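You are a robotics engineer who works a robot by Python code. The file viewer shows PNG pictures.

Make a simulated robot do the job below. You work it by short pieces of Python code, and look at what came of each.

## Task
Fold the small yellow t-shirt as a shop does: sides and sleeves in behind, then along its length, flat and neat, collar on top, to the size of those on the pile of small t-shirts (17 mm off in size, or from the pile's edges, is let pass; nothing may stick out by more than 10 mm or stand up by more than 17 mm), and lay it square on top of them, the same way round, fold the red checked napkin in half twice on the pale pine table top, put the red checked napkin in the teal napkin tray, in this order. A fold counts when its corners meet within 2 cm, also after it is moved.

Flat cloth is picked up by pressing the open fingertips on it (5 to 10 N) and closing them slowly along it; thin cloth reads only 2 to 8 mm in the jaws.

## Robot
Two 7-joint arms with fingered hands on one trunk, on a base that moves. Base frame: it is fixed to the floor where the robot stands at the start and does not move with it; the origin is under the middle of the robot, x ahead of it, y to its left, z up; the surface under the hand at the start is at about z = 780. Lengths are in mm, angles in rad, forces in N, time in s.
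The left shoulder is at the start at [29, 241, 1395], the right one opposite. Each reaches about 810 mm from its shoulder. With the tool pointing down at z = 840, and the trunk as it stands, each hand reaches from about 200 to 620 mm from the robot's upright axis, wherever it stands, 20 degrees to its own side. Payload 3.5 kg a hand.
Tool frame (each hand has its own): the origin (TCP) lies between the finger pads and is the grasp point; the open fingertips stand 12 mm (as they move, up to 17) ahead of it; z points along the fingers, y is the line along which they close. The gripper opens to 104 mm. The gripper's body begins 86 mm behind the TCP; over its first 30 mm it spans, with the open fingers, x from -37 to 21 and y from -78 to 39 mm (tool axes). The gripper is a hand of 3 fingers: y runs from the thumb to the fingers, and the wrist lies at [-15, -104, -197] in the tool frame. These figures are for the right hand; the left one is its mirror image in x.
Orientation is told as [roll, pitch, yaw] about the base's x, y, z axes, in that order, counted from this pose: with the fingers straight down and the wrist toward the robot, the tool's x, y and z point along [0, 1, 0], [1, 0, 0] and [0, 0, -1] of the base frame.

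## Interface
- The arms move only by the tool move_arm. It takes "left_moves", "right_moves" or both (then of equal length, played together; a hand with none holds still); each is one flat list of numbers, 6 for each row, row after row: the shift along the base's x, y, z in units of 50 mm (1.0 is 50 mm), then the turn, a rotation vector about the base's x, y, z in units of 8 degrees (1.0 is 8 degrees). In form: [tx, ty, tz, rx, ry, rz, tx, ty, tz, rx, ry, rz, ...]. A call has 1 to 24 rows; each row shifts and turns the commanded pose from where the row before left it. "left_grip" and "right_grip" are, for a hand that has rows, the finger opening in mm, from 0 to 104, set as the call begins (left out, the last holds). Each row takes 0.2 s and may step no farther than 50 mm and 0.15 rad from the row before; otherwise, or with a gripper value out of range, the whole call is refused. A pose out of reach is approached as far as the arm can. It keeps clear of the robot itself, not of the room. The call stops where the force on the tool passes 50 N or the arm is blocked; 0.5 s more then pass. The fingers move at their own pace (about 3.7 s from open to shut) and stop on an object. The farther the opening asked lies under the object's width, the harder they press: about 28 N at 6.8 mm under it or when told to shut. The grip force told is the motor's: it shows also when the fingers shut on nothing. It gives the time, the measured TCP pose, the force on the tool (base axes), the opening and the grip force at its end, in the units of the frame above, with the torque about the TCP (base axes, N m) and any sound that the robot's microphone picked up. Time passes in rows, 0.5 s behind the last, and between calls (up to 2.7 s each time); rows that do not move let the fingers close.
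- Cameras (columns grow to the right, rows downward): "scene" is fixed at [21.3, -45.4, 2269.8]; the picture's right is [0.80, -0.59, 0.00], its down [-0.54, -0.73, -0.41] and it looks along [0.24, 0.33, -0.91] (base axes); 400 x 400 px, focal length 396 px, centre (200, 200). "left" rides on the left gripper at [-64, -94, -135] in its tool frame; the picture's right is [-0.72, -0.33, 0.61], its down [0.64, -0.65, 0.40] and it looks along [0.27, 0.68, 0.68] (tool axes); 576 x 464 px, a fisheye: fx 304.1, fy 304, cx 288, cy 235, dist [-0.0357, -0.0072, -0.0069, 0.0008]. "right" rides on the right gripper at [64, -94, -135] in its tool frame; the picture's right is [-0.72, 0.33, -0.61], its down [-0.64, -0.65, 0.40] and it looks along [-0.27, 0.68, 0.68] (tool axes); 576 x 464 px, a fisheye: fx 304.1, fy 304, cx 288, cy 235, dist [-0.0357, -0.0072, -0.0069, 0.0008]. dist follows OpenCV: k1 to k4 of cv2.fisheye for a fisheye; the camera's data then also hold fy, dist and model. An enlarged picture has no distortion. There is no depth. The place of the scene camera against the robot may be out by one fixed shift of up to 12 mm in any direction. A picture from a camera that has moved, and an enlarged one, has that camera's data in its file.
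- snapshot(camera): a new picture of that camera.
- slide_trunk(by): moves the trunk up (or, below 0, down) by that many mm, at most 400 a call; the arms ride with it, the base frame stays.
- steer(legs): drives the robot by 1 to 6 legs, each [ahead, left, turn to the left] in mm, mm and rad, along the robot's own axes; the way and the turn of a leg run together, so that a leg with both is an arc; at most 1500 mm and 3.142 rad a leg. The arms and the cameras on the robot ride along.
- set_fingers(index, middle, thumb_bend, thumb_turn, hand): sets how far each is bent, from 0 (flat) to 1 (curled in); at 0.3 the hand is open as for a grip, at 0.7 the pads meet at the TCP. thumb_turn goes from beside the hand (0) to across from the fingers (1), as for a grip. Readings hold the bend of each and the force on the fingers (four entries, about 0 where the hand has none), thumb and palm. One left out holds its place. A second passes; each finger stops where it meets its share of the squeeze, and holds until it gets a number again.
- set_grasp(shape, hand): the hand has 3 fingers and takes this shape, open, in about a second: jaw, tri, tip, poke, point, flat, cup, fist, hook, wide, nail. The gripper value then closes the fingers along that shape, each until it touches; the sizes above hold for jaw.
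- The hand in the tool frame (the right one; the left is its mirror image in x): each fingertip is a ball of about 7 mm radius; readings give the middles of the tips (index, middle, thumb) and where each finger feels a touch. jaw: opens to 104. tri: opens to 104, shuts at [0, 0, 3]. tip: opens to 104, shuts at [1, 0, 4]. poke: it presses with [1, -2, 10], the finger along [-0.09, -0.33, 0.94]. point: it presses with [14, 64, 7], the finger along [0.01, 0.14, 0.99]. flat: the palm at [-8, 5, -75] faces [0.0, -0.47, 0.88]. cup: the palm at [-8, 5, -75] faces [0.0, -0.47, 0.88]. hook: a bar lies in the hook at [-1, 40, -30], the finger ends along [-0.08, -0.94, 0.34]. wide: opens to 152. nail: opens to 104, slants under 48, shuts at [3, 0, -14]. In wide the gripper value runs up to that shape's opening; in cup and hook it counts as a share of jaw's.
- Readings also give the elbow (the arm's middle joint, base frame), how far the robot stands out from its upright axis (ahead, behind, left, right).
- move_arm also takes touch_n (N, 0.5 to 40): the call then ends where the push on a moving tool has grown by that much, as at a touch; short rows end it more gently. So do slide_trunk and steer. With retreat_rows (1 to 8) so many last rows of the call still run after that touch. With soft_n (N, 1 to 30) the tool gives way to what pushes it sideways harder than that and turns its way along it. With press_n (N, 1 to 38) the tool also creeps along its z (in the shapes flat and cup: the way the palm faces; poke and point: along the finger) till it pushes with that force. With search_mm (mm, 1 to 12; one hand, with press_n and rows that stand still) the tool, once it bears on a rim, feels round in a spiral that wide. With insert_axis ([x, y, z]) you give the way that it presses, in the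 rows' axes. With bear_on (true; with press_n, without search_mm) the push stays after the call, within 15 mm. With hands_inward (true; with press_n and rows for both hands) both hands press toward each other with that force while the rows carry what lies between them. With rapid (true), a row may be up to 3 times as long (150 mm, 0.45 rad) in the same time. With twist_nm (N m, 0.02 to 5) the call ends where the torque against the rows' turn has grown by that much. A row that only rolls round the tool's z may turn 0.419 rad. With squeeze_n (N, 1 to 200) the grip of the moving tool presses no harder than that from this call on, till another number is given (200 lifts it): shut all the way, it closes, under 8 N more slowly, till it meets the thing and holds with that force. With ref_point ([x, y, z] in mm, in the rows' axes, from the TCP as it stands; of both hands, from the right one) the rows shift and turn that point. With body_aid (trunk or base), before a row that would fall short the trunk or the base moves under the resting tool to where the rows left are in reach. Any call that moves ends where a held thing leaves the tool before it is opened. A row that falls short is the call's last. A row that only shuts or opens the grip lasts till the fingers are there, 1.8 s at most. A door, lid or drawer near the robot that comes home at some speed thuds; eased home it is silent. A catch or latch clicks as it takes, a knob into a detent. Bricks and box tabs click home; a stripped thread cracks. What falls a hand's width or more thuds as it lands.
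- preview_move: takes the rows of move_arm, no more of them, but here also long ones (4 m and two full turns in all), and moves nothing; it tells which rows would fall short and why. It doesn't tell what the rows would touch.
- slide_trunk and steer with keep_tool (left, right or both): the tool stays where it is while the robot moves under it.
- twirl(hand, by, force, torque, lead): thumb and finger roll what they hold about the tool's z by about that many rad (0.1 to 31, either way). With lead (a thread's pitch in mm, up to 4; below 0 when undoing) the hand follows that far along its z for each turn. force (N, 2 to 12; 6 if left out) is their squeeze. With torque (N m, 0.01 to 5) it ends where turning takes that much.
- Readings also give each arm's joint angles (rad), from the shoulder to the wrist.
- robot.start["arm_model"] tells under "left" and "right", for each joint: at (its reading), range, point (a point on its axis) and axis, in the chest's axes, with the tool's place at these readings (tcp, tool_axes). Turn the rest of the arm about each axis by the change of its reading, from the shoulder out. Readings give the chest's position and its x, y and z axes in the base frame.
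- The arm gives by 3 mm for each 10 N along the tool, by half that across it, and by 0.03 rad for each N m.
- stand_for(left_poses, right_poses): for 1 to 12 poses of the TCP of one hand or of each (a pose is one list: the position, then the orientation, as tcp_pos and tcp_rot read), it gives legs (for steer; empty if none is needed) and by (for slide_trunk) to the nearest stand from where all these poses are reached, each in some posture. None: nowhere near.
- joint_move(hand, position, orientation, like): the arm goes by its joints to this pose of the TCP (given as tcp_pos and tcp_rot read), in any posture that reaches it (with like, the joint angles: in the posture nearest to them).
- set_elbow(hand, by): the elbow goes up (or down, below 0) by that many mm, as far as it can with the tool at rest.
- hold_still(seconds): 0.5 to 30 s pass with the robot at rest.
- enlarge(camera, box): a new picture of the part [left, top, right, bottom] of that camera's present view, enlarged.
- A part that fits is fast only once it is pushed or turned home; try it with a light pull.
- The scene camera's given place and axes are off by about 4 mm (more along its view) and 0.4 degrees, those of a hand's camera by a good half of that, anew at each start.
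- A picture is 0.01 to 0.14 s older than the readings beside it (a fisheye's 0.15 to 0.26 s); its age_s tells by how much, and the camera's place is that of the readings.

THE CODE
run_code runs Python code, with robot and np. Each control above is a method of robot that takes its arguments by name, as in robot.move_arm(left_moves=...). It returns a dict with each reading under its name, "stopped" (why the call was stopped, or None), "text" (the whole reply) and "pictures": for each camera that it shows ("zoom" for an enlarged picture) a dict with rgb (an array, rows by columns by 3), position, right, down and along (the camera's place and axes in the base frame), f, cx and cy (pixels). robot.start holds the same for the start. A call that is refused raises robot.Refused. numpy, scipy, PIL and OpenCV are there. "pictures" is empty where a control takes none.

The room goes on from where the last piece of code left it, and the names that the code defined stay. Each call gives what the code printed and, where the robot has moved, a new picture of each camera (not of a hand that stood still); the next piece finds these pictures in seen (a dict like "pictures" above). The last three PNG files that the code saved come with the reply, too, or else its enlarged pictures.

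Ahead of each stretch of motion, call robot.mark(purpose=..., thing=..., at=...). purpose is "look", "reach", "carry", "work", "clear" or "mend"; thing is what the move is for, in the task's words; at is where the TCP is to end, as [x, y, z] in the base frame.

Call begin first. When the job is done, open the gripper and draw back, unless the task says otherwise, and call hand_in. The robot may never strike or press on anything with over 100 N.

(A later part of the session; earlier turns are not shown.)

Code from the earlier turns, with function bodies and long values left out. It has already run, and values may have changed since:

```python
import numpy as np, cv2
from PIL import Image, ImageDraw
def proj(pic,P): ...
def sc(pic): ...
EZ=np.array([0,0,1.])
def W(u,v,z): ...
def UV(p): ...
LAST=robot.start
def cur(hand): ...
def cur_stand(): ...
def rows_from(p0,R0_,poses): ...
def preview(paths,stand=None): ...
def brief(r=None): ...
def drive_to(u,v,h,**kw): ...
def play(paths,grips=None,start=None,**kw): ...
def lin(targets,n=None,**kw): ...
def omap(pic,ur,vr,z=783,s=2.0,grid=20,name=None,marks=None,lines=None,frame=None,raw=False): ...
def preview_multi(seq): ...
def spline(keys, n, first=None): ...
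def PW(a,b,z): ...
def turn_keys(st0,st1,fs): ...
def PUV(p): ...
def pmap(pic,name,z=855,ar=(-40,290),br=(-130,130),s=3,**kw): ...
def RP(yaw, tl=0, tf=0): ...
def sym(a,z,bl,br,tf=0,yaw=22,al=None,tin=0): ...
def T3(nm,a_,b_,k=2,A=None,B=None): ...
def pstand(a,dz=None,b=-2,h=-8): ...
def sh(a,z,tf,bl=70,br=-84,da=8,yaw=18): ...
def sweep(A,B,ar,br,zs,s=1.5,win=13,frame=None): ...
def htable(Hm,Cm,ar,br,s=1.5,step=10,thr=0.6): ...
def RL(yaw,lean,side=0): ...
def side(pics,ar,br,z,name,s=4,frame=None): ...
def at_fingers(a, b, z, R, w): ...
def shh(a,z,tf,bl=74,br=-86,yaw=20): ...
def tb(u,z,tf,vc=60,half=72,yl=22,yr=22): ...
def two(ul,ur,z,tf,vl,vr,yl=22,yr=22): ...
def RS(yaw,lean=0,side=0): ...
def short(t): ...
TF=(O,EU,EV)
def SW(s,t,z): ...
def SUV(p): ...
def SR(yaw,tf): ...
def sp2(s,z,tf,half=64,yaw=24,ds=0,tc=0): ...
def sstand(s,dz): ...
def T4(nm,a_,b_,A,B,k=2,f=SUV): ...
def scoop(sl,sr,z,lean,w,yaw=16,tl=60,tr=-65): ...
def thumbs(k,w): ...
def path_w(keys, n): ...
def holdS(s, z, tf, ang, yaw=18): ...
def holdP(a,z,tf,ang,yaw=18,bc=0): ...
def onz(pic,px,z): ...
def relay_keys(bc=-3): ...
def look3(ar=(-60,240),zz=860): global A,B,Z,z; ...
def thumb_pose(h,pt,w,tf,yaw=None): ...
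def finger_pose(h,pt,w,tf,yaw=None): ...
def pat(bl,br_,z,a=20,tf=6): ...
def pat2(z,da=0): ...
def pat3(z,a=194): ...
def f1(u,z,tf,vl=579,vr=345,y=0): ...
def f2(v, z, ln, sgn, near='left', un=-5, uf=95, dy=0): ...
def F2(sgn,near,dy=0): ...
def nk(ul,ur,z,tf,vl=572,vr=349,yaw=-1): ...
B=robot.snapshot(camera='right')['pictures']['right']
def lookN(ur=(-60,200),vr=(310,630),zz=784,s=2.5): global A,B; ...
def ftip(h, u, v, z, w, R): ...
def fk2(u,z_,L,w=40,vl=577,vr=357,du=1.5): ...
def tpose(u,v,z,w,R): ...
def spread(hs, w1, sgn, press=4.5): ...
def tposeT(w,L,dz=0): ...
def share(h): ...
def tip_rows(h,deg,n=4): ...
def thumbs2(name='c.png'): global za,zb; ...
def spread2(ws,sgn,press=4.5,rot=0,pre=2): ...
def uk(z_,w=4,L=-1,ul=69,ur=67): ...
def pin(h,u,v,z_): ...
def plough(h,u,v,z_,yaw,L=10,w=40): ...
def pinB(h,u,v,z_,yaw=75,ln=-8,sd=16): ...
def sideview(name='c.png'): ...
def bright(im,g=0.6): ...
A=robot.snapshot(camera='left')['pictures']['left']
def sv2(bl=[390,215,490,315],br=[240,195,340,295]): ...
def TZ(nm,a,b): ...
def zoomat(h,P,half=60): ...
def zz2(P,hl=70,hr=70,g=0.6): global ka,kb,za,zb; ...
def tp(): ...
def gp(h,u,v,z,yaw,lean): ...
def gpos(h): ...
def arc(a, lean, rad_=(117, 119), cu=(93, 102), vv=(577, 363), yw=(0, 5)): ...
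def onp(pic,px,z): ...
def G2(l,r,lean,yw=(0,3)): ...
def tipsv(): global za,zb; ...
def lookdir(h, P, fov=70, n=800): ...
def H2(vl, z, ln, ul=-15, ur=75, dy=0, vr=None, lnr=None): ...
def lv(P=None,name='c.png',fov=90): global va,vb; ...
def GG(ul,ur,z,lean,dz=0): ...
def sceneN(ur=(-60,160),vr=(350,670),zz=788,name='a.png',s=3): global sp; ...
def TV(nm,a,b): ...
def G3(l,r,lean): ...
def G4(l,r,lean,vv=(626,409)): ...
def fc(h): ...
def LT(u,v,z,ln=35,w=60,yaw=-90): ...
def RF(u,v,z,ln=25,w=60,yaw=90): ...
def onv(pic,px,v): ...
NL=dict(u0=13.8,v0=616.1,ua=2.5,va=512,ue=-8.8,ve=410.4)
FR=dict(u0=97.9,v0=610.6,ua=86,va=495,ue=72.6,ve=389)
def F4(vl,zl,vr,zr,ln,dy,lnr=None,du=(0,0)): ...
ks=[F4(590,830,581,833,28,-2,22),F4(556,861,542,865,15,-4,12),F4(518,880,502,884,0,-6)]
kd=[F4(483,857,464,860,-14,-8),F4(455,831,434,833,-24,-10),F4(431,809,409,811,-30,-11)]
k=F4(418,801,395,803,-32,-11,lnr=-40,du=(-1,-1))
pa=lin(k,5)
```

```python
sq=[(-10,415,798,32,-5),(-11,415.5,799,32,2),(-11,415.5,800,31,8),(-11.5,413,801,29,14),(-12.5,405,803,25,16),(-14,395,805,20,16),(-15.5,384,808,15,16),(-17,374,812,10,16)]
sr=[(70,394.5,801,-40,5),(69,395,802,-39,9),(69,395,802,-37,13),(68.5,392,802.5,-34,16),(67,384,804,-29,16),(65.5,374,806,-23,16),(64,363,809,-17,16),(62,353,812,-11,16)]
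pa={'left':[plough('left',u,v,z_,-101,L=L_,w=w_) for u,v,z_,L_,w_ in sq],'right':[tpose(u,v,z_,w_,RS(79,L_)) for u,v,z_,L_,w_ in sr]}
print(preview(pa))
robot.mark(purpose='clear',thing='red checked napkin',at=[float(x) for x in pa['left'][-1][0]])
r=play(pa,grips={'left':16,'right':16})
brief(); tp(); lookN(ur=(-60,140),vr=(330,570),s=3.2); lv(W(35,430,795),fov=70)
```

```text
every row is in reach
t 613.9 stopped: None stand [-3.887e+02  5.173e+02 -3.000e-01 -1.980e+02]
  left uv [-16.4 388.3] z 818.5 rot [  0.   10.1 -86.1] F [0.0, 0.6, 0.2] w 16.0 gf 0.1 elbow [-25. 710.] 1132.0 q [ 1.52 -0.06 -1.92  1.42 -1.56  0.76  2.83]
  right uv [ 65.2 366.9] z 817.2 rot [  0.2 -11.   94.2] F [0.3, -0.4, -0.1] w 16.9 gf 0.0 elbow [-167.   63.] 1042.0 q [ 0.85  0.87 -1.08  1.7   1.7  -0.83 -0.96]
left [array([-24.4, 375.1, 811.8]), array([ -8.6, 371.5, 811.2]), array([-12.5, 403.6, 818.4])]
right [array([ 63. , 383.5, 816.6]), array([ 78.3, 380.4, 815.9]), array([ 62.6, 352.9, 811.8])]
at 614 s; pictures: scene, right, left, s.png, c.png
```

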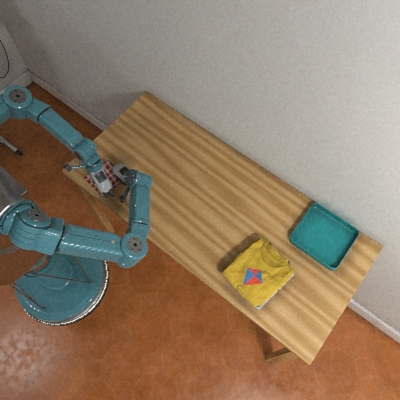

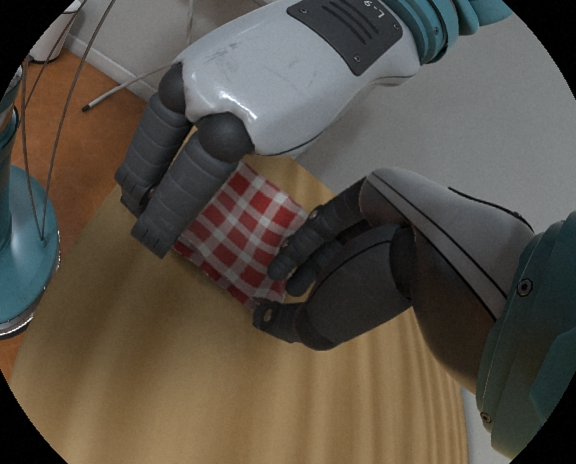

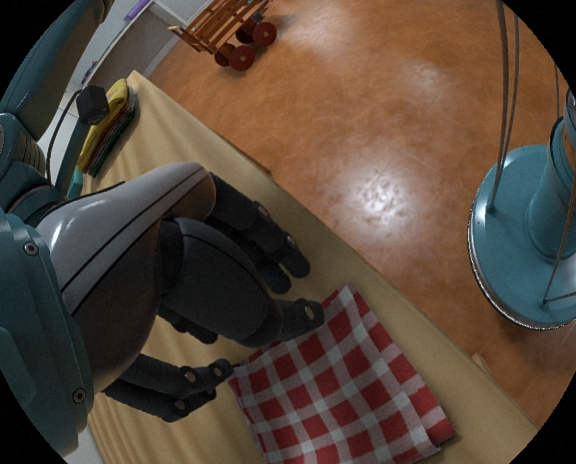

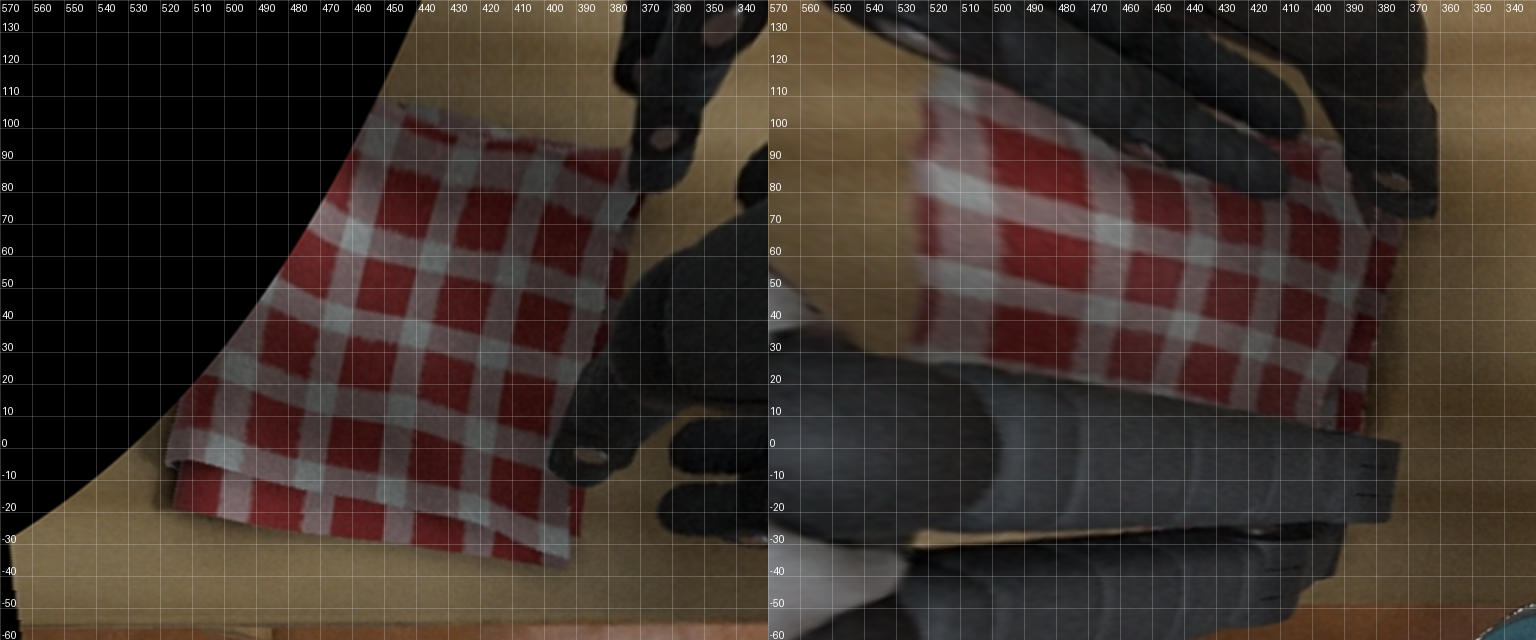

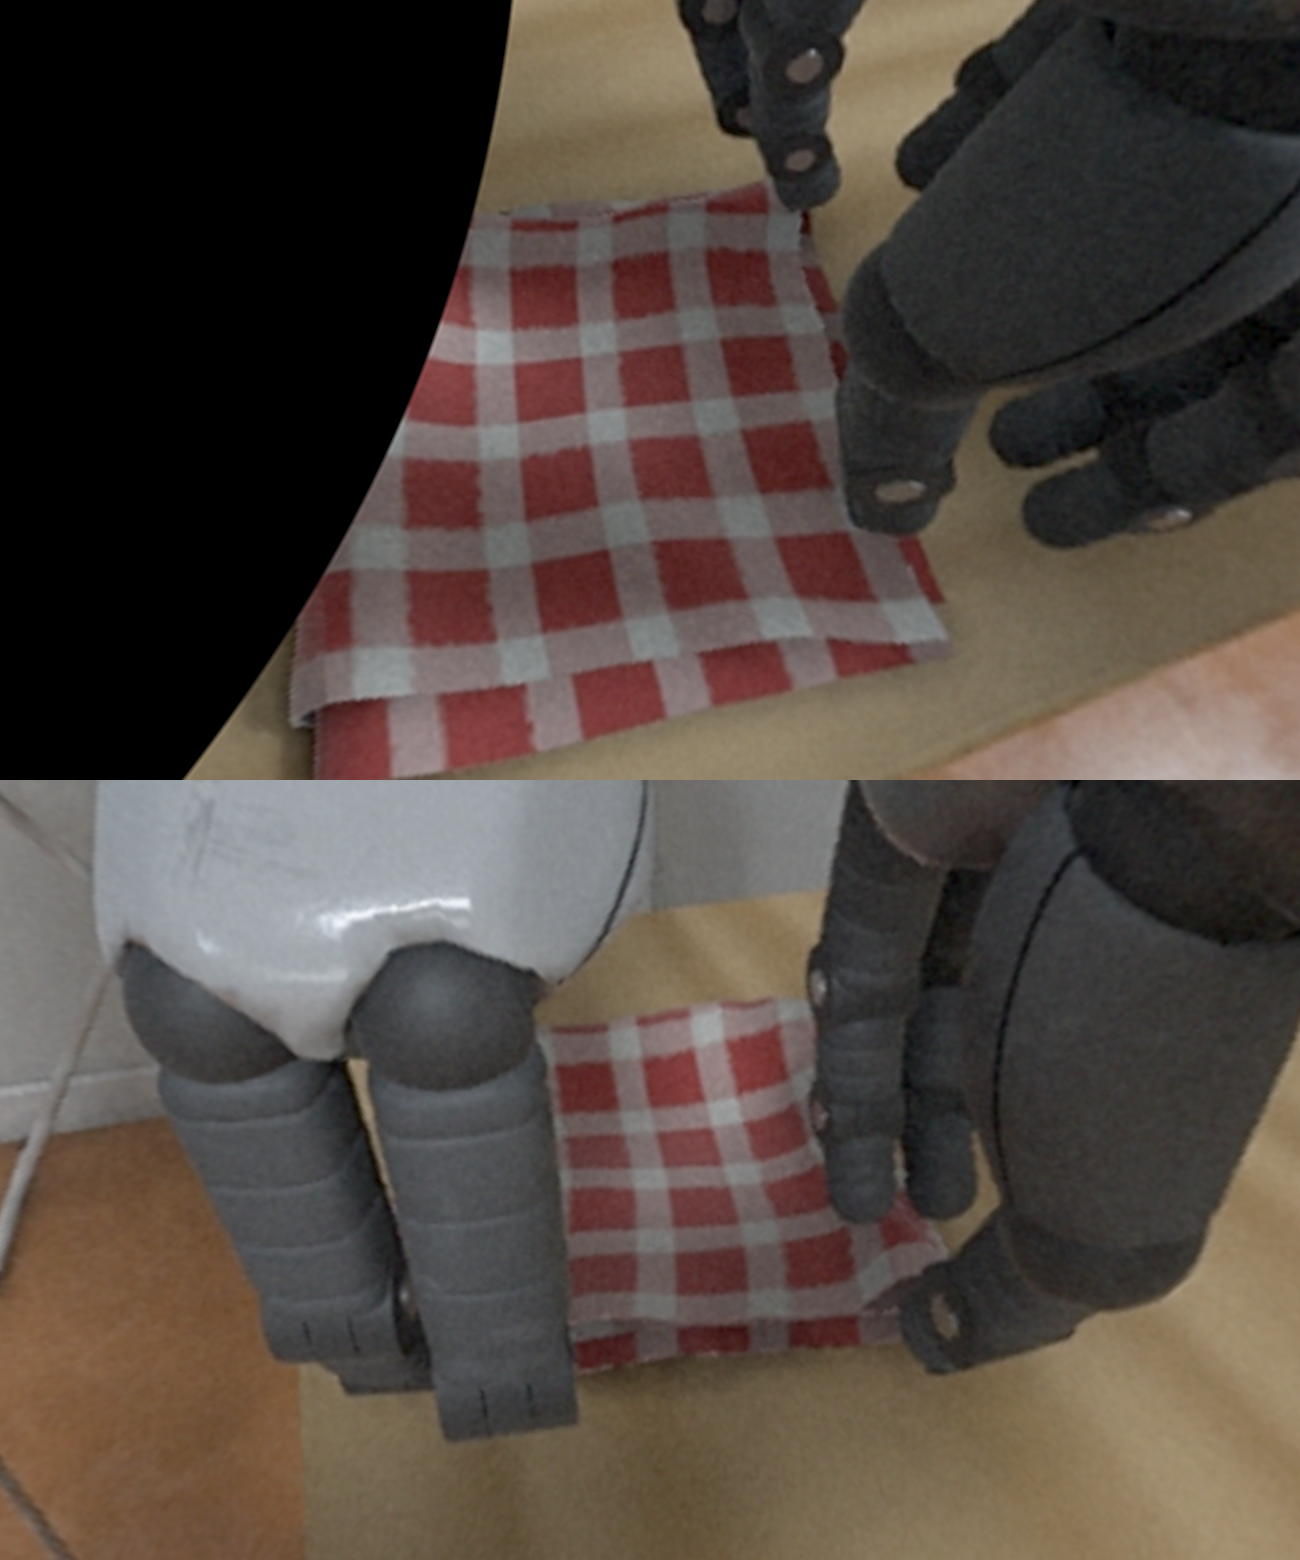

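```python
za=zoomat('left',W(-25,400,788),35); zb=zoomat('right',W(50,390,788),70)
Image.fromarray(bright(np.hstack([za['rgb'],zb['rgb']]),0.55)).resize((1600,800),Image.LANCZOS).save('c.png')
omap(za,(-50,0),(375,430),z=788,s=12,grid=5,frame=TF,name='a.png')
c=proj(seen['scene'],np.array([W(300,-380,800)]))[0]; print(c)
st=robot.enlarge(camera='scene',box=[270,185,380,295])['pictures']['zoom']
omap(sc(st),(200,520),(-560,-260),z=813,s=2.5,grid=20,frame=TF,name='b.png')
print('camL',UV(A['position']),A['position'][2])
```

```text
[310.84709085 244.99889294]
camL [-66.26610262 468.02219354] 968.5
at 614 s; pictures: c.png, a.png, b.png
```

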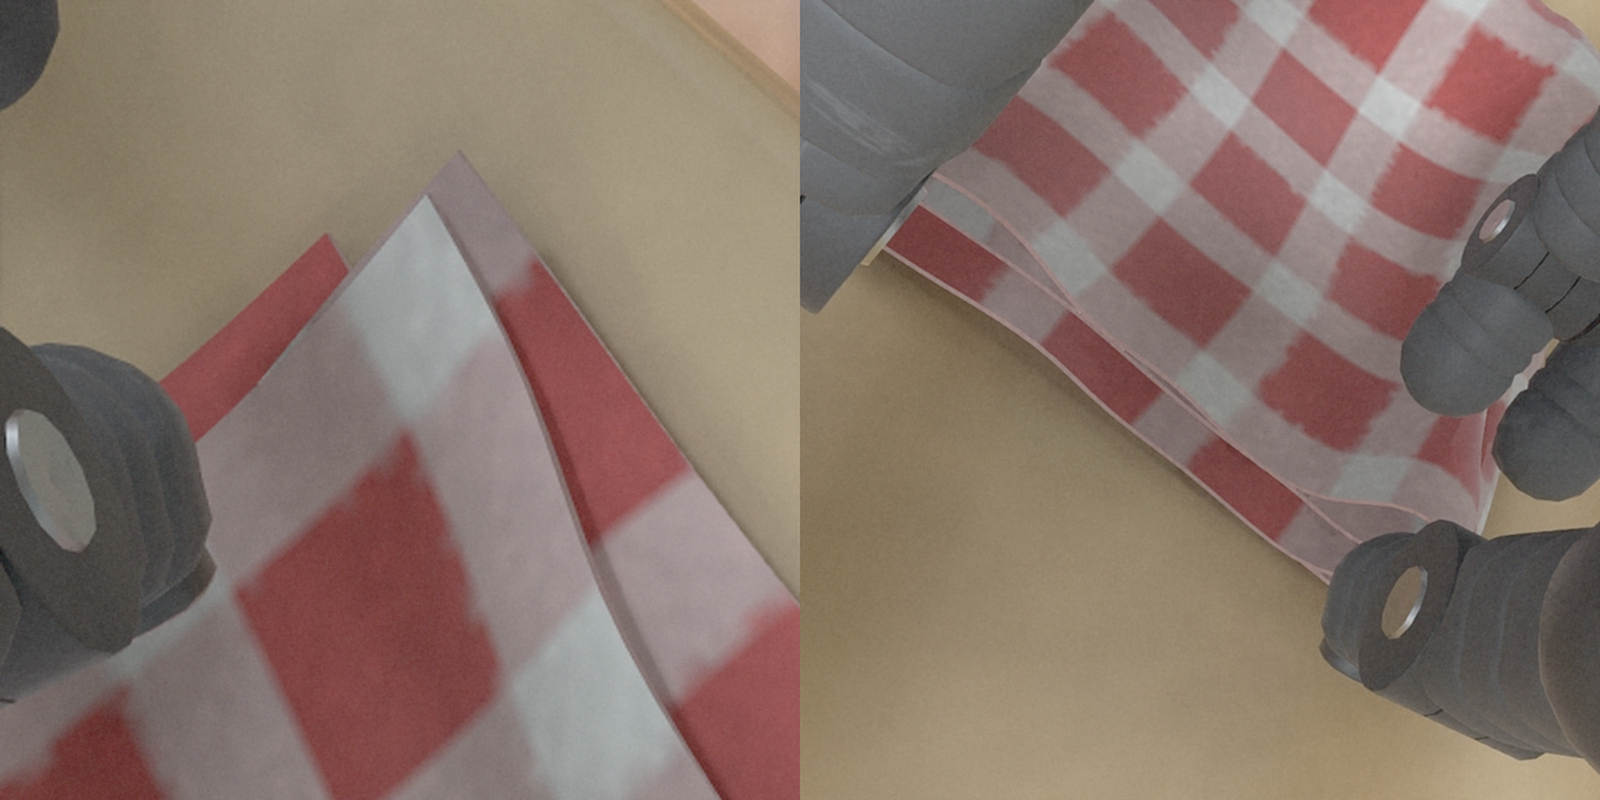

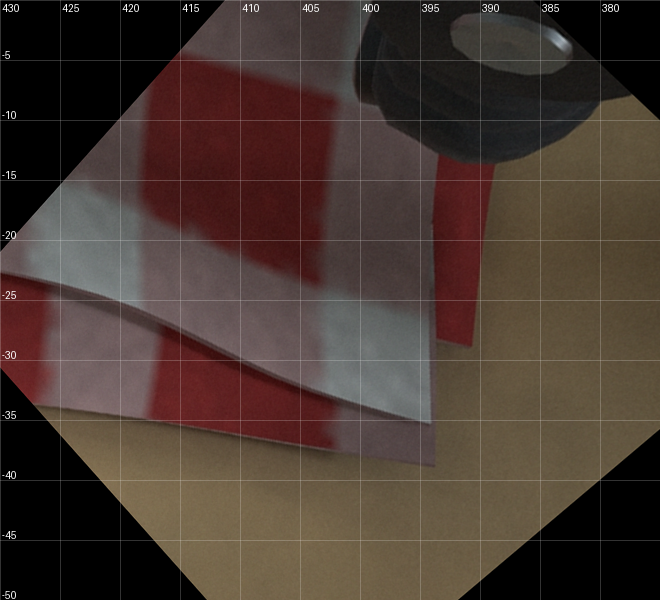

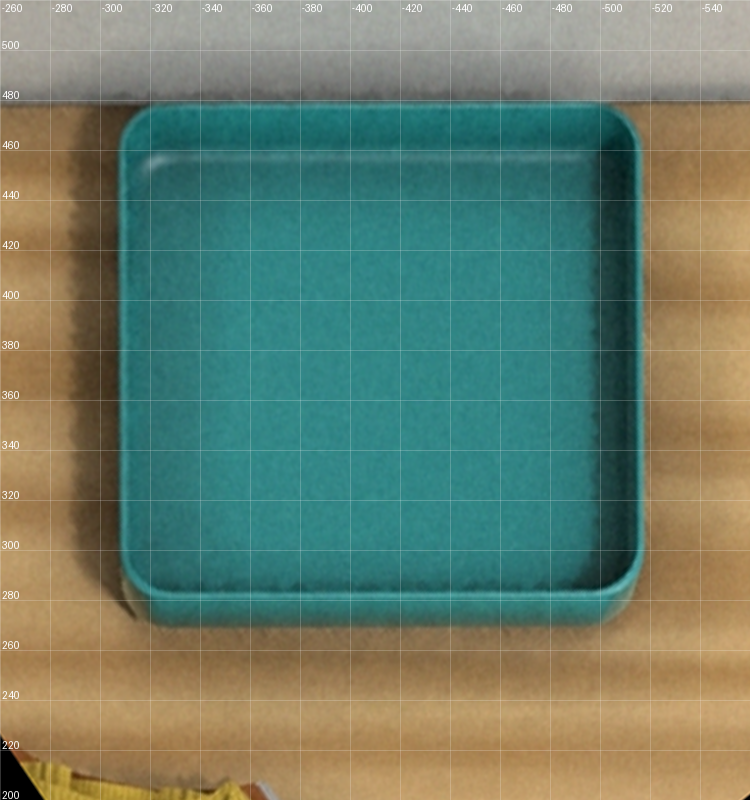

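```python
def ok(t): return 'OK' if 'every row is in reach' in t else t[:230].replace('\n',' | ')
def lay1(yaw,v=-440,u1=455,l1=-20,l2=-20):
    return [{'right':gp('right',u,v,z_,yaw,L_)} for u,z_,L_ in [(330,980,-10),(u1,950,l1),(u1,895,l1),(405,845,l2),(362,802,l2),(335,820,-5),(320,900,0)]]
for dz in (-120,-198,-280):
  for sv in (-200,-280):
    for yaw in (0,25):
        st=(-262,sv,0,dz)
        print(st,yaw,ok(preview_multi([(st,d) for d in lay1(yaw)])))
```

```text
(-262, -200, 0, -120) 0 OK
(-262, -200, 0, -120) 25 OK
(-262, -280, 0, -120) 0 OK
(-262, -280, 0, -120) 25 OK
(-262, -200, 0, -198) 0 OK
(-262, -200, 0, -198) 25 OK
(-262, -280, 0, -198) 0 OK
(-262, -280, 0, -198) 25 OK
(-262, -200, 0, -280) 0 OK
(-262, -200, 0, -280) 25 OK
(-262, -280, 0, -280) 0 OK
(-262, -280, 0, -280) 25 OK
at 614 s; pictures: scene
```

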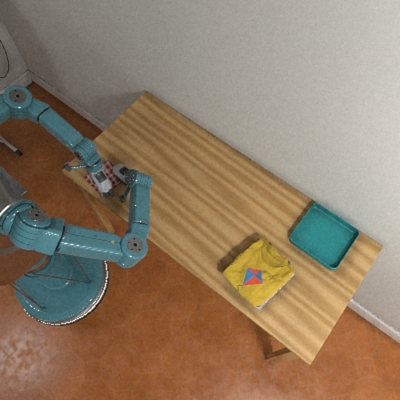

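```python
for su in (-290,-320,-350):
    st=(su,-220,0,-198); print(st,ok(preview_multi([(st,d) for d in lay1(25)])))
def lay2(yaw,u1=455,L1=-20,vc=-412,hs=45):
    return [{'left':gp('left',u,vc+hs,z_,-yaw,L_),'right':gp('right',u,vc-hs,z_,yaw,L_)} for u,z_,L_ in [(330,980,-10),(u1,950,L1),(u1,895,L1),(405,845,L1),(362,802,L1),(335,820,-5),(320,900,0)]]
for su in (-262,-290):
  for yaw in (30,40):
    st=(su,-412,0,-198); print(st,yaw,ok(preview_multi([(st,d) for d in lay2(yaw)])))
```

```text
(-290, -220, 0, -198) OK
(-320, -220, 0, -198) OK
(-350, -220, 0, -198) right hand would fall short: row 2, 3, 4 (row 2: the arm is stretched; short by 22.0 mm and 0.035 rad; another posture of the arm reaches the last pose; with body_aid the robot looks for a place from which the rows are in reach)
(-262, -412, 0, -198) 30 left hand would fall short: row 1, 7 (row 1: joint 5, 7 at its end (1 is at the shoulder); short by 11.0 mm and 0.052 rad; another posture of the arm reaches the last pose; with body_aid the robot looks for a place from which the 
(-262, -412, 0, -198) 40 OK
(-290, -412, 0, -198) 30 left hand would fall short: row 7 (row 7: joint 5, 7 at its end (1 is at the shoulder); short by 11.0 mm and 0.017 rad; another posture of the arm reaches the last pose; with body_aid the robot looks for a place from which the row
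(-290, -412, 0, -198) 40 OK
at 614 s; pictures: scene
```

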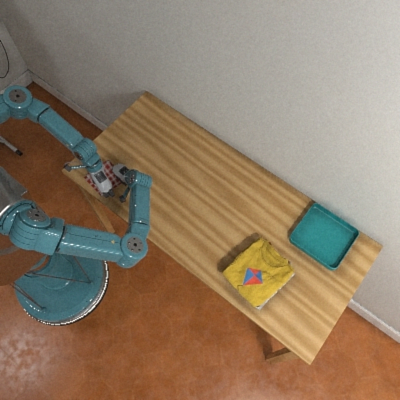

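```python
def RSs(h,yaw,lean,sd):
    s_=1 if h=='left' else -1
    return RS(-yaw*s_,lean,sd*s_)
for h in ('left','right'):
    R=RSs(h,20,-35,8); print(h,'cam',(np.array([UV(W(0,0,0)+R@np.array([-64 if h=='left' else 64,-94,-135]))]).round(0)),(R@np.array([-64 if h=='left' else 64,-94,-135]))[2].round(0),'wrist',UV(W(0,0,0)+R@np.array([15 if h=='left' else -15,-104,-197])).round(0))
def SC(u,z,w,lean=-35,yaw=20,sd=8,vl=494,vr=412): return {'left':tpose(u,vl,z,w,RSs('left',yaw,lean,sd)),'right':tpose(u,vr,z,w,RSs('right',yaw,lean,sd))}
mid={'left':(W(-40,500,865),RS(-62,-5)),'right':(W(40,400,865),RS(40,0))}
pre={'left':(W(-70,590,850),RS(-25,-20)),'right':plough('right',15,449,830,-8,L=8,w=30)}
prs={'left':pre['left'],'right':plough('right',-40,452,791,2,L=8,w=30)}
for st in [cur_stand(),(-430,517,0,-198),(-450,455,0,-198),(-480,455,0,-198),(-450,517,0,-198),(-450,455,0,-140)]:
    seq=[mid,pre,prs,SC(-95,800,70),SC(-90,748,70),SC(-59,748,70),SC(-56,790,0),SC(0,900,0,-10),SC(10,960,0,-10)]
    print(np.round(st),ok(preview_multi([(st,d) for d in seq])))
```

```text
left cam [[-164.   12.]] 63.0 wrist [-170.  107.]
right cam [[-164.  -12.]] 63.0 wrist [-170. -107.]
[-389.  517.   -0. -198.] left hand would fall short: row 2, 3, 4, 5 (row 2: the arm would meet the robot's body; short by 40.0 mm and 0.279 rad; another posture of the arm reaches the last pose; with body_aid the robot looks for a place from which the row
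[-430  517    0 -198] OK
[-450  455    0 -198] OK
[-480  455    0 -198] OK
[-450  517    0 -198] OK
[-450  455    0 -140] OK
at 614 s; pictures: scene
```

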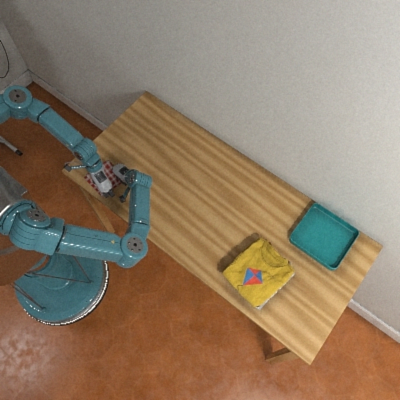

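```python
pl,Rl=cur('left'); pr,Rr=cur('right')
k1={'left':(W(-18,420,850),RS(-92,5)),'right':(pr+28*EZ,RS(72,-8))}
k2={'left':(W(-22,520,865),RS(-58,-5)),'right':(W(40,395,862),RS(36,0))}
k3={'left':(W(-15,605,845),RS(-25,-15)),'right':plough('right',14,449,822,-6,L=8,w=30)}
pa=spline([k1,k2,k3],18); print(preview(pa))
for h in pa:
    rw=np.array(rows_from(*cur(h),pa[h])).reshape(-1,6); print(h,np.linalg.norm(rw[:,:3],axis=1).max(),np.linalg.norm(rw[:,3:],axis=1).max())
if 'every row' in preview(pa):
    robot.mark(purpose='reach',thing='red checked napkin',at=[float(x) for x in k3['right'][0]])
    r=play(pa,grips={'left':70,'right':30})
    r=drive_to(-450,505,-0.3,keep_tool='right')
    brief(); tp(); lookN(ur=(-80,140),vr=(330,570),s=3.2); sceneN(ur=(-80,140),vr=(330,570),s=4)
```

```text
every row is in reach
left 0.32765473674140555 0.7074590976346997
right 0.2260282192783447 0.8020538606568773
t 620.6 stopped: None stand [-4.470e+02  5.073e+02 -2.000e-01 -1.975e+02]
  left uv [-77.  592.6] z 845.0 rot [ -0.4 -14.8  -9.7] F [-1.1, 0.2, -1.1] w 70.3 gf 0.0 elbow [-126.  905.] 1140.0 q [ 1.57  0.62 -2.32  2.4  -0.12 -1.3   1.91]
  right uv [ -6.8 454.5] z 829.4 rot [-0.3  7.7  9.1] F [1.5, 0.1, -0.5] w 31.0 gf 0.0 elbow [-186.  197.] 972.0 q [ 0.8   0.31 -1.11  1.92  0.26 -1.75  1.24]
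left [array([-42.8, 570.6, 851.3]), array([-34.2, 584.8, 852.4]), array([-113.9,  609.9,  831.3])]
right [array([ 14.1, 458. , 823.2]), array([ 13.6, 441.5, 822.4]), array([-30.1, 456.5, 829.1])]
at 621 s; pictures: scene, right, left, s.png, a.png
```

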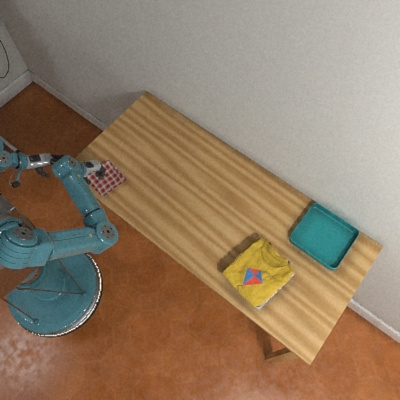

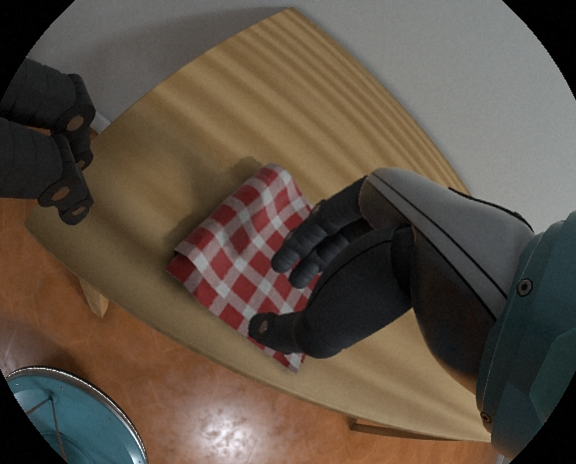

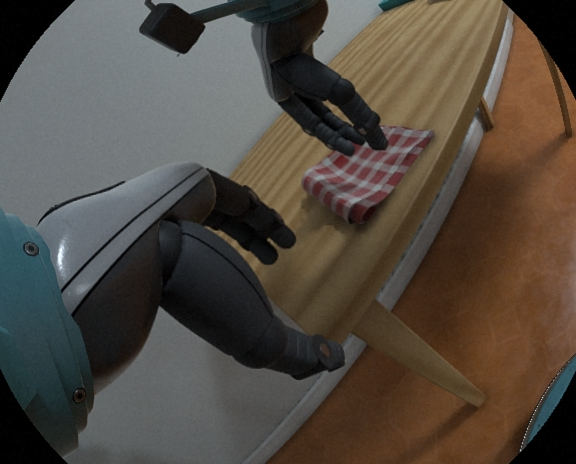

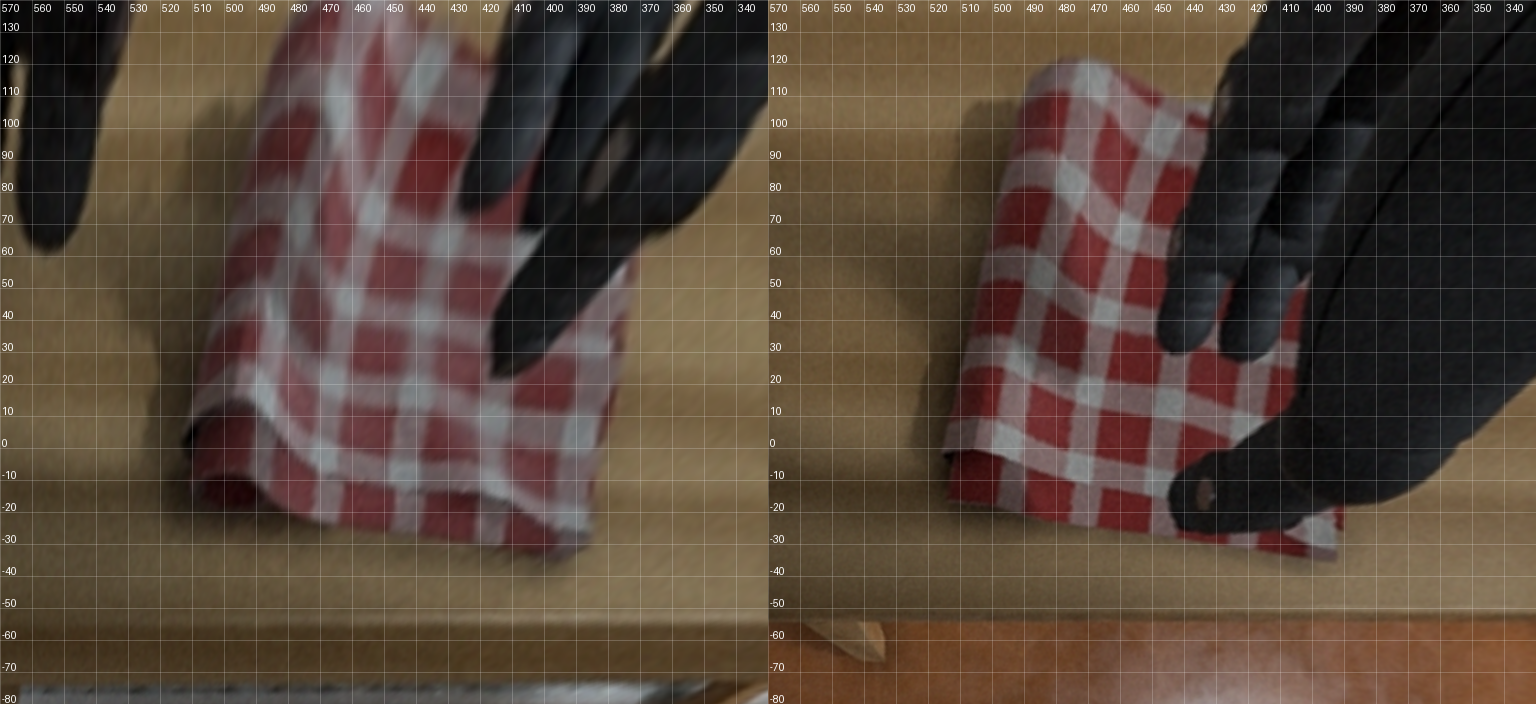

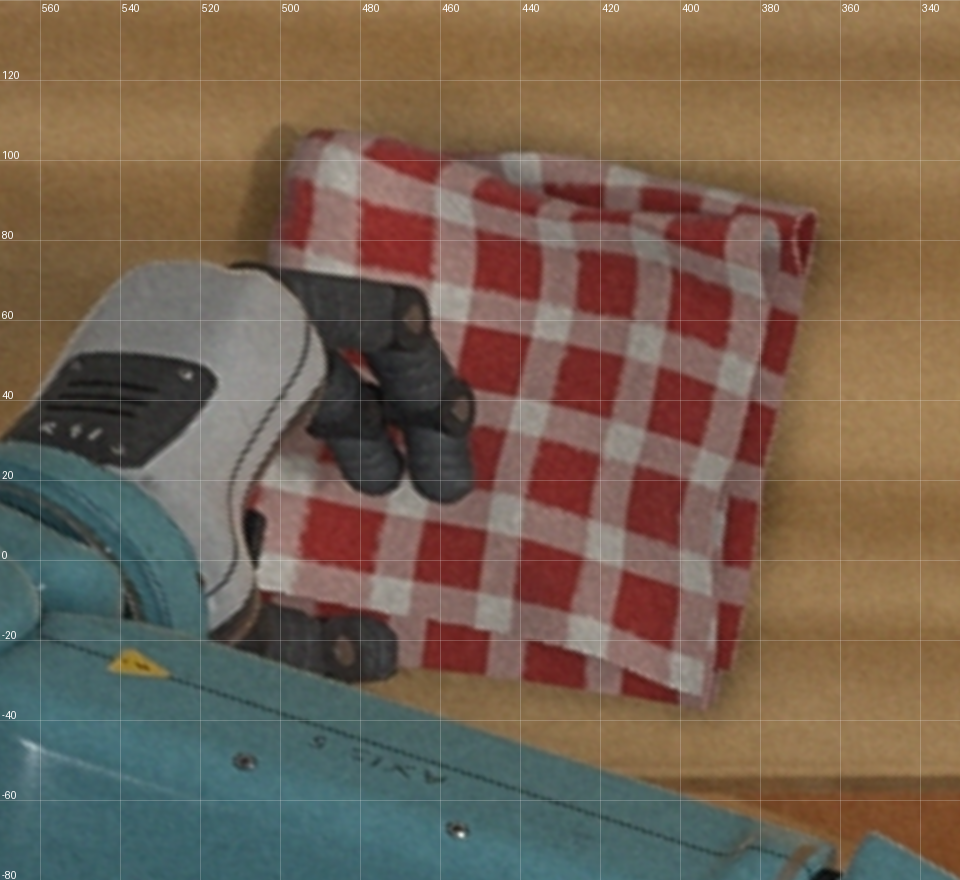

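```python
k={'right':plough('right',14,449,790.2,-7,L=9,w=30)}
robot.mark(purpose='reach',thing='red checked napkin',at=[float(x) for x in k['right'][0]])
r=play(lin(k,6)); brief(); tp()
print(LAST['right_finger forces'])
```

```text
t 622.1 stopped: None stand [-4.472e+02  5.072e+02 -2.000e-01 -1.975e+02]
  left uv [-76.9 592.7] z 844.9 rot [ -0.4 -14.8  -9.6] F [-0.8, 0.2, -1.4] w 70.3 gf 0.0 elbow [-126.  905.] 1140.0 q [ 1.57  0.62 -2.32  2.4  -0.12 -1.3   1.91]
  right uv [ -6.7 454.3] z 797.5 rot [0.  8.8 8.1] F [1.2, -0.5, 0.0] w 31.0 gf 0.1 elbow [-196.  197.] 964.0 q [ 0.76  0.31 -1.12  1.84  0.23 -1.67  1.25]
left [array([-42.7, 570.7, 851.2]), array([-34.1, 585. , 852.3]), array([-113.8,  609.9,  831.2])]
right [array([ 14.2, 457.5, 790.9]), array([ 13.3, 441. , 790. ]), array([-29.9, 456.8, 797.7])]
[0.0, 0.0, 0.0, 0.0, 0.1, 0.0]
at 622 s; pictures: scene, right
```

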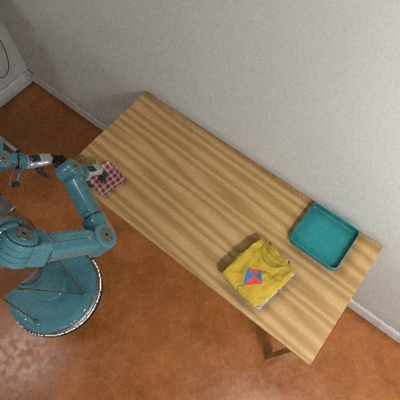

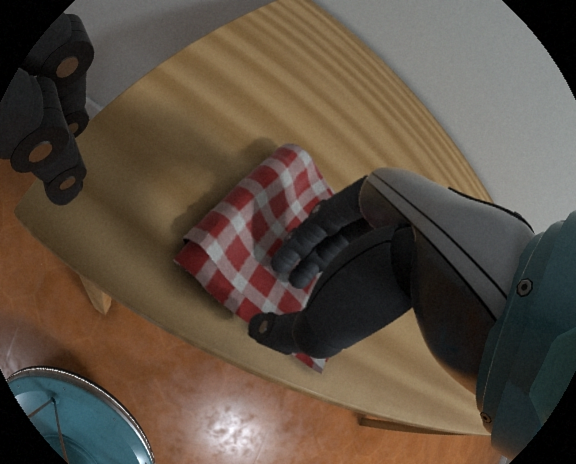

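```python
p,R=cur('right'); k={'right':plough('right',-40,451,790.2,3,L=9,w=30)}
pa={'right':[(p,R)]*3+lin(k,9)['right']}
robot.mark(purpose='work',thing='red checked napkin',at=[float(x) for x in k['right'][0]])
r=play(pa,press_n=3); brief(); tp()
lookN(ur=(-110,100),vr=(350,560),s=3.6); sceneN(ur=(-110,100),vr=(350,560),s=4); lv(W(-50,452,782),fov=70)
```

```text
t 624.9 stopped: None stand [-4.472e+02  5.072e+02 -2.000e-01 -1.975e+02]
  left uv [-76.9 592.7] z 844.9 rot [ -0.4 -14.8  -9.6] F [-0.9, 0.1, -1.2] w 70.3 gf 0.1 elbow [-126.  905.] 1140.0 q [ 1.57  0.62 -2.32  2.4  -0.12 -1.3   1.91]
  right uv [-60.9 452.3] z 797.4 rot [-0.3  9.1 18. ] F [2.4, -0.1, 2.3] w 29.6 gf 0.0 elbow [-217.  173.] 957.0 q [ 0.7   0.39 -1.18  2.04  0.22 -1.67  1.18]
left [array([-42.7, 570.7, 851.2]), array([-34.1, 585. , 852.3]), array([-113.8,  609.9,  831.2])]
right [array([-40.9, 459. , 790.7]), array([-38.9, 442.6, 789.9]), array([-84.2, 450.7, 797.7])]
at 625 s; pictures: scene, right, s.png, a.png, c.png
```

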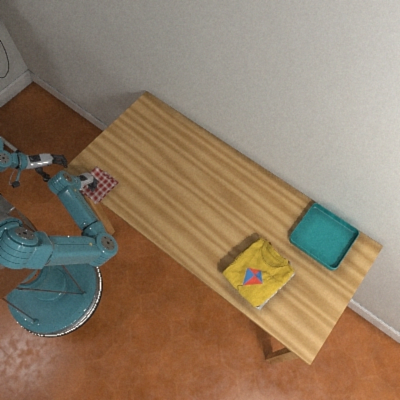

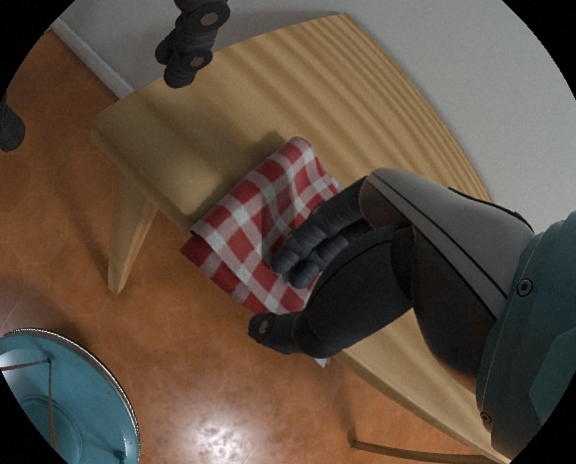

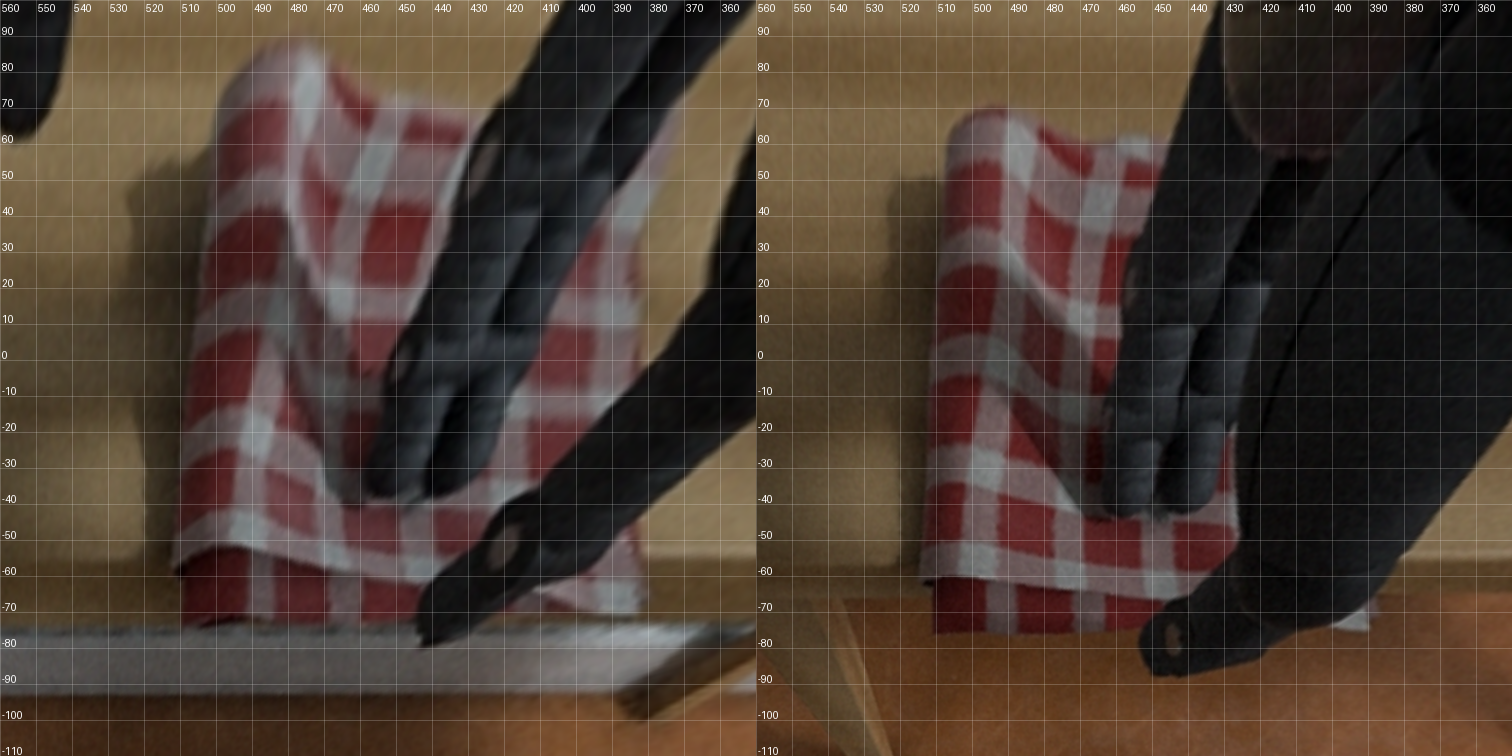

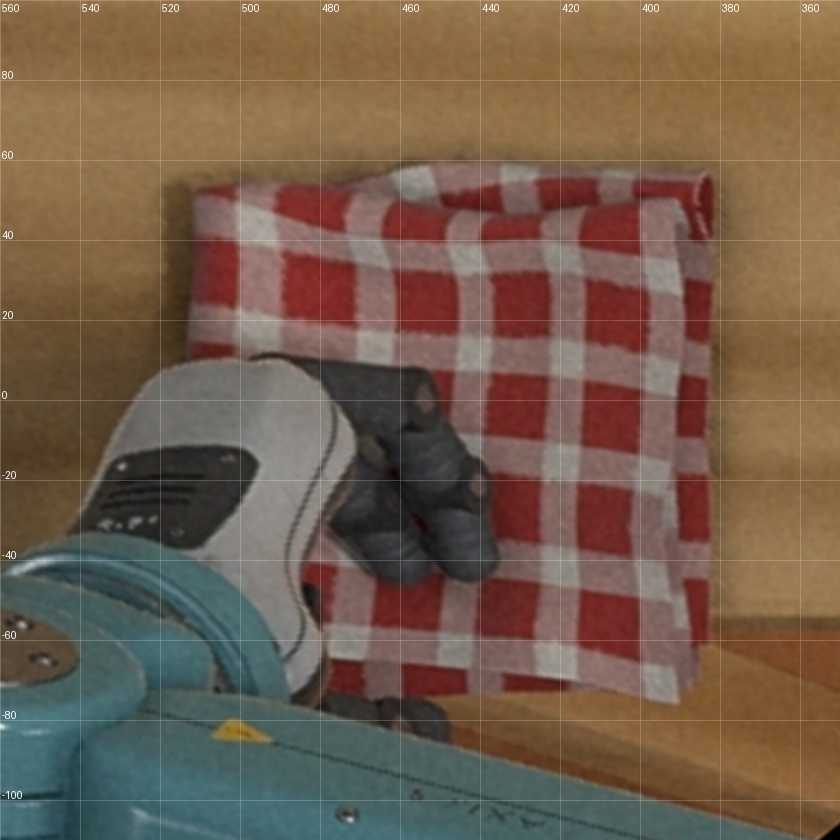

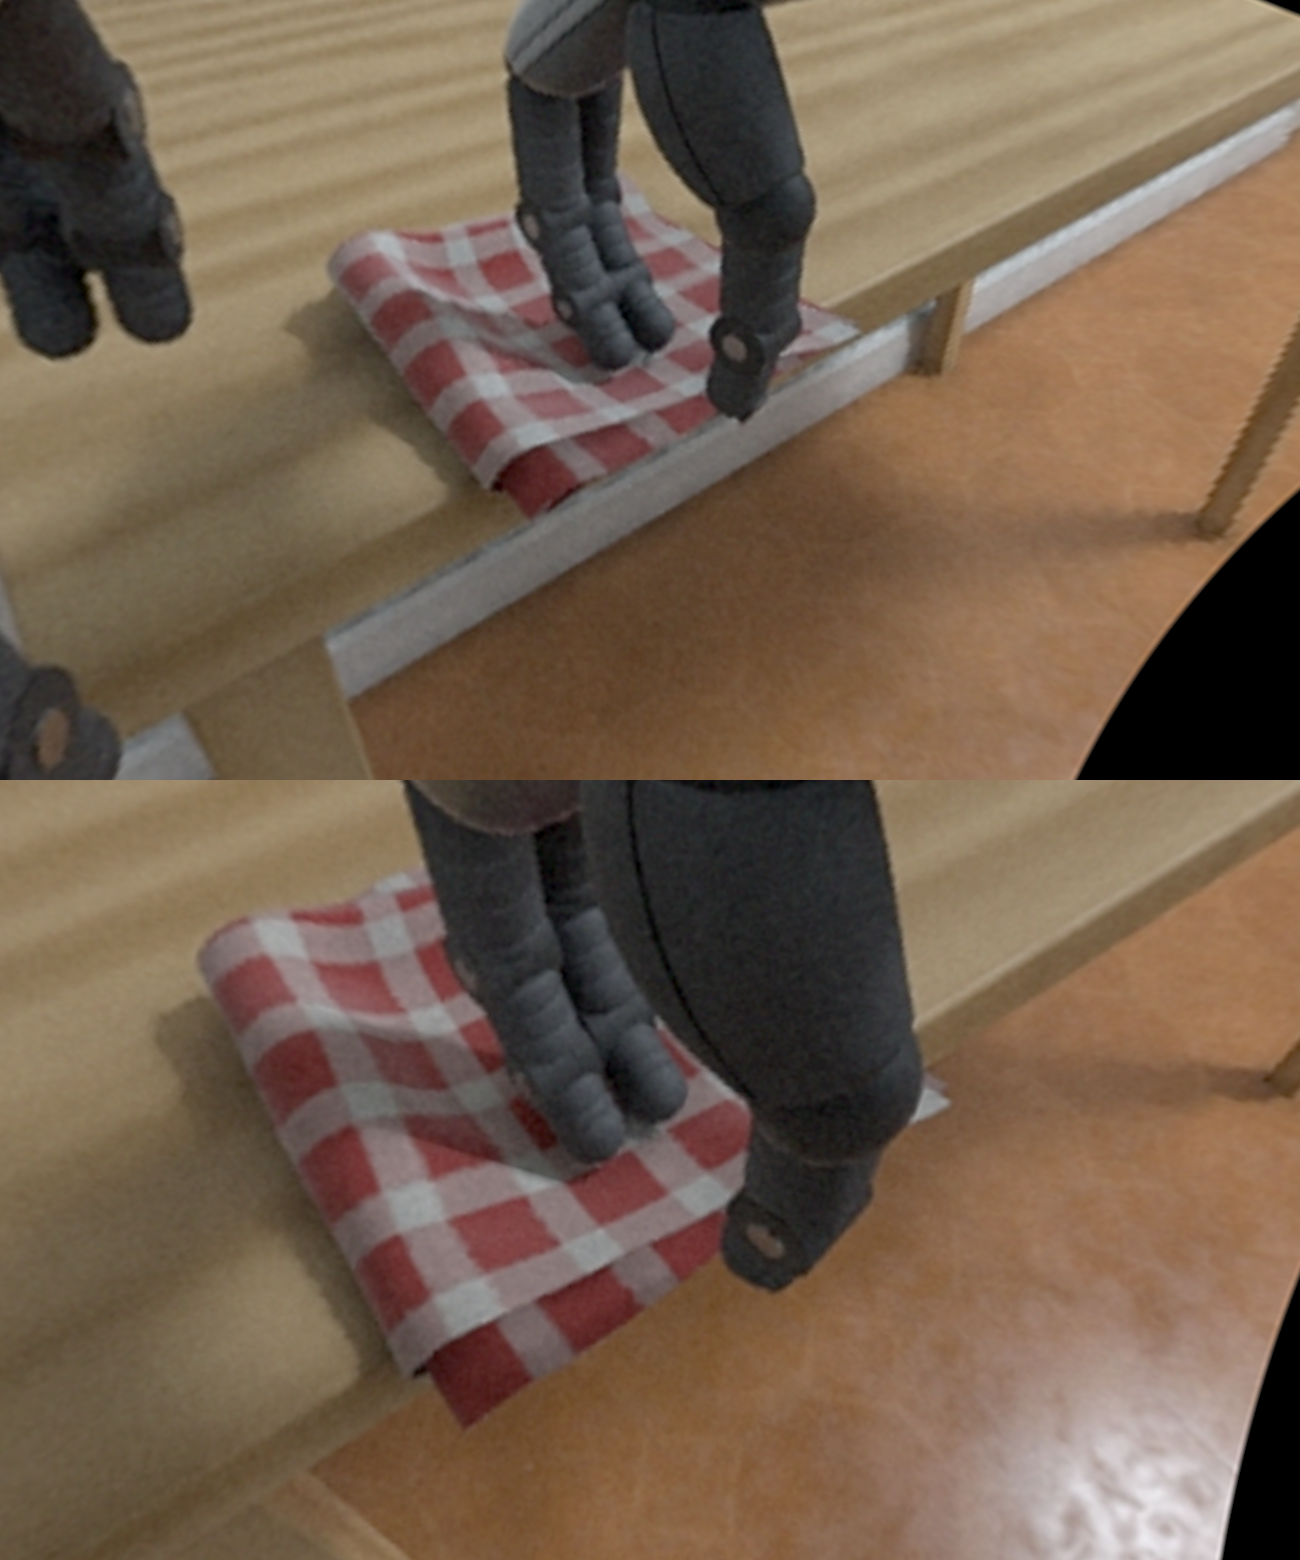

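```python
k1={'right':plough('right',-40,451,806,3,L=9,w=30)}; k2={'right':plough('right',-12,451,818,3,L=9,w=30)}
robot.mark(purpose='reach',thing='red checked napkin',at=[float(x) for x in k2['right'][0]])
r=play(spline([k1,k2],5)); lookN(ur=(-110,100),vr=(350,560),s=3.6)
def scz(P,half=14):
    c=proj(seen['scene'],np.array([P]))[0]
    return robot.enlarge(camera='scene',box=[int(c[0]-half),int(c[1]-half),int(c[0]+half),int(c[1]+half)])['pictures']['zoom']
sp=scz(W(-20,440,785),34); omap(sc(sp),(-95,70),(365,530),z=786,s=6,grid=10,frame=TF,name='a.png')
za=zoomat('left',W(-65,395,785),25); zb=zoomat('right',W(-65,395,785),40); ka=800/za['rgb'].shape[1]; kb=800/zb['rgb'].shape[1]
Image.fromarray(bright(np.hstack([za['rgb'],zb['rgb']]),0.55)).resize((1600,800),Image.LANCZOS).save('c.png')
```

```text
at 626 s; pictures: scene, right, s.png, a.png, c.png
```

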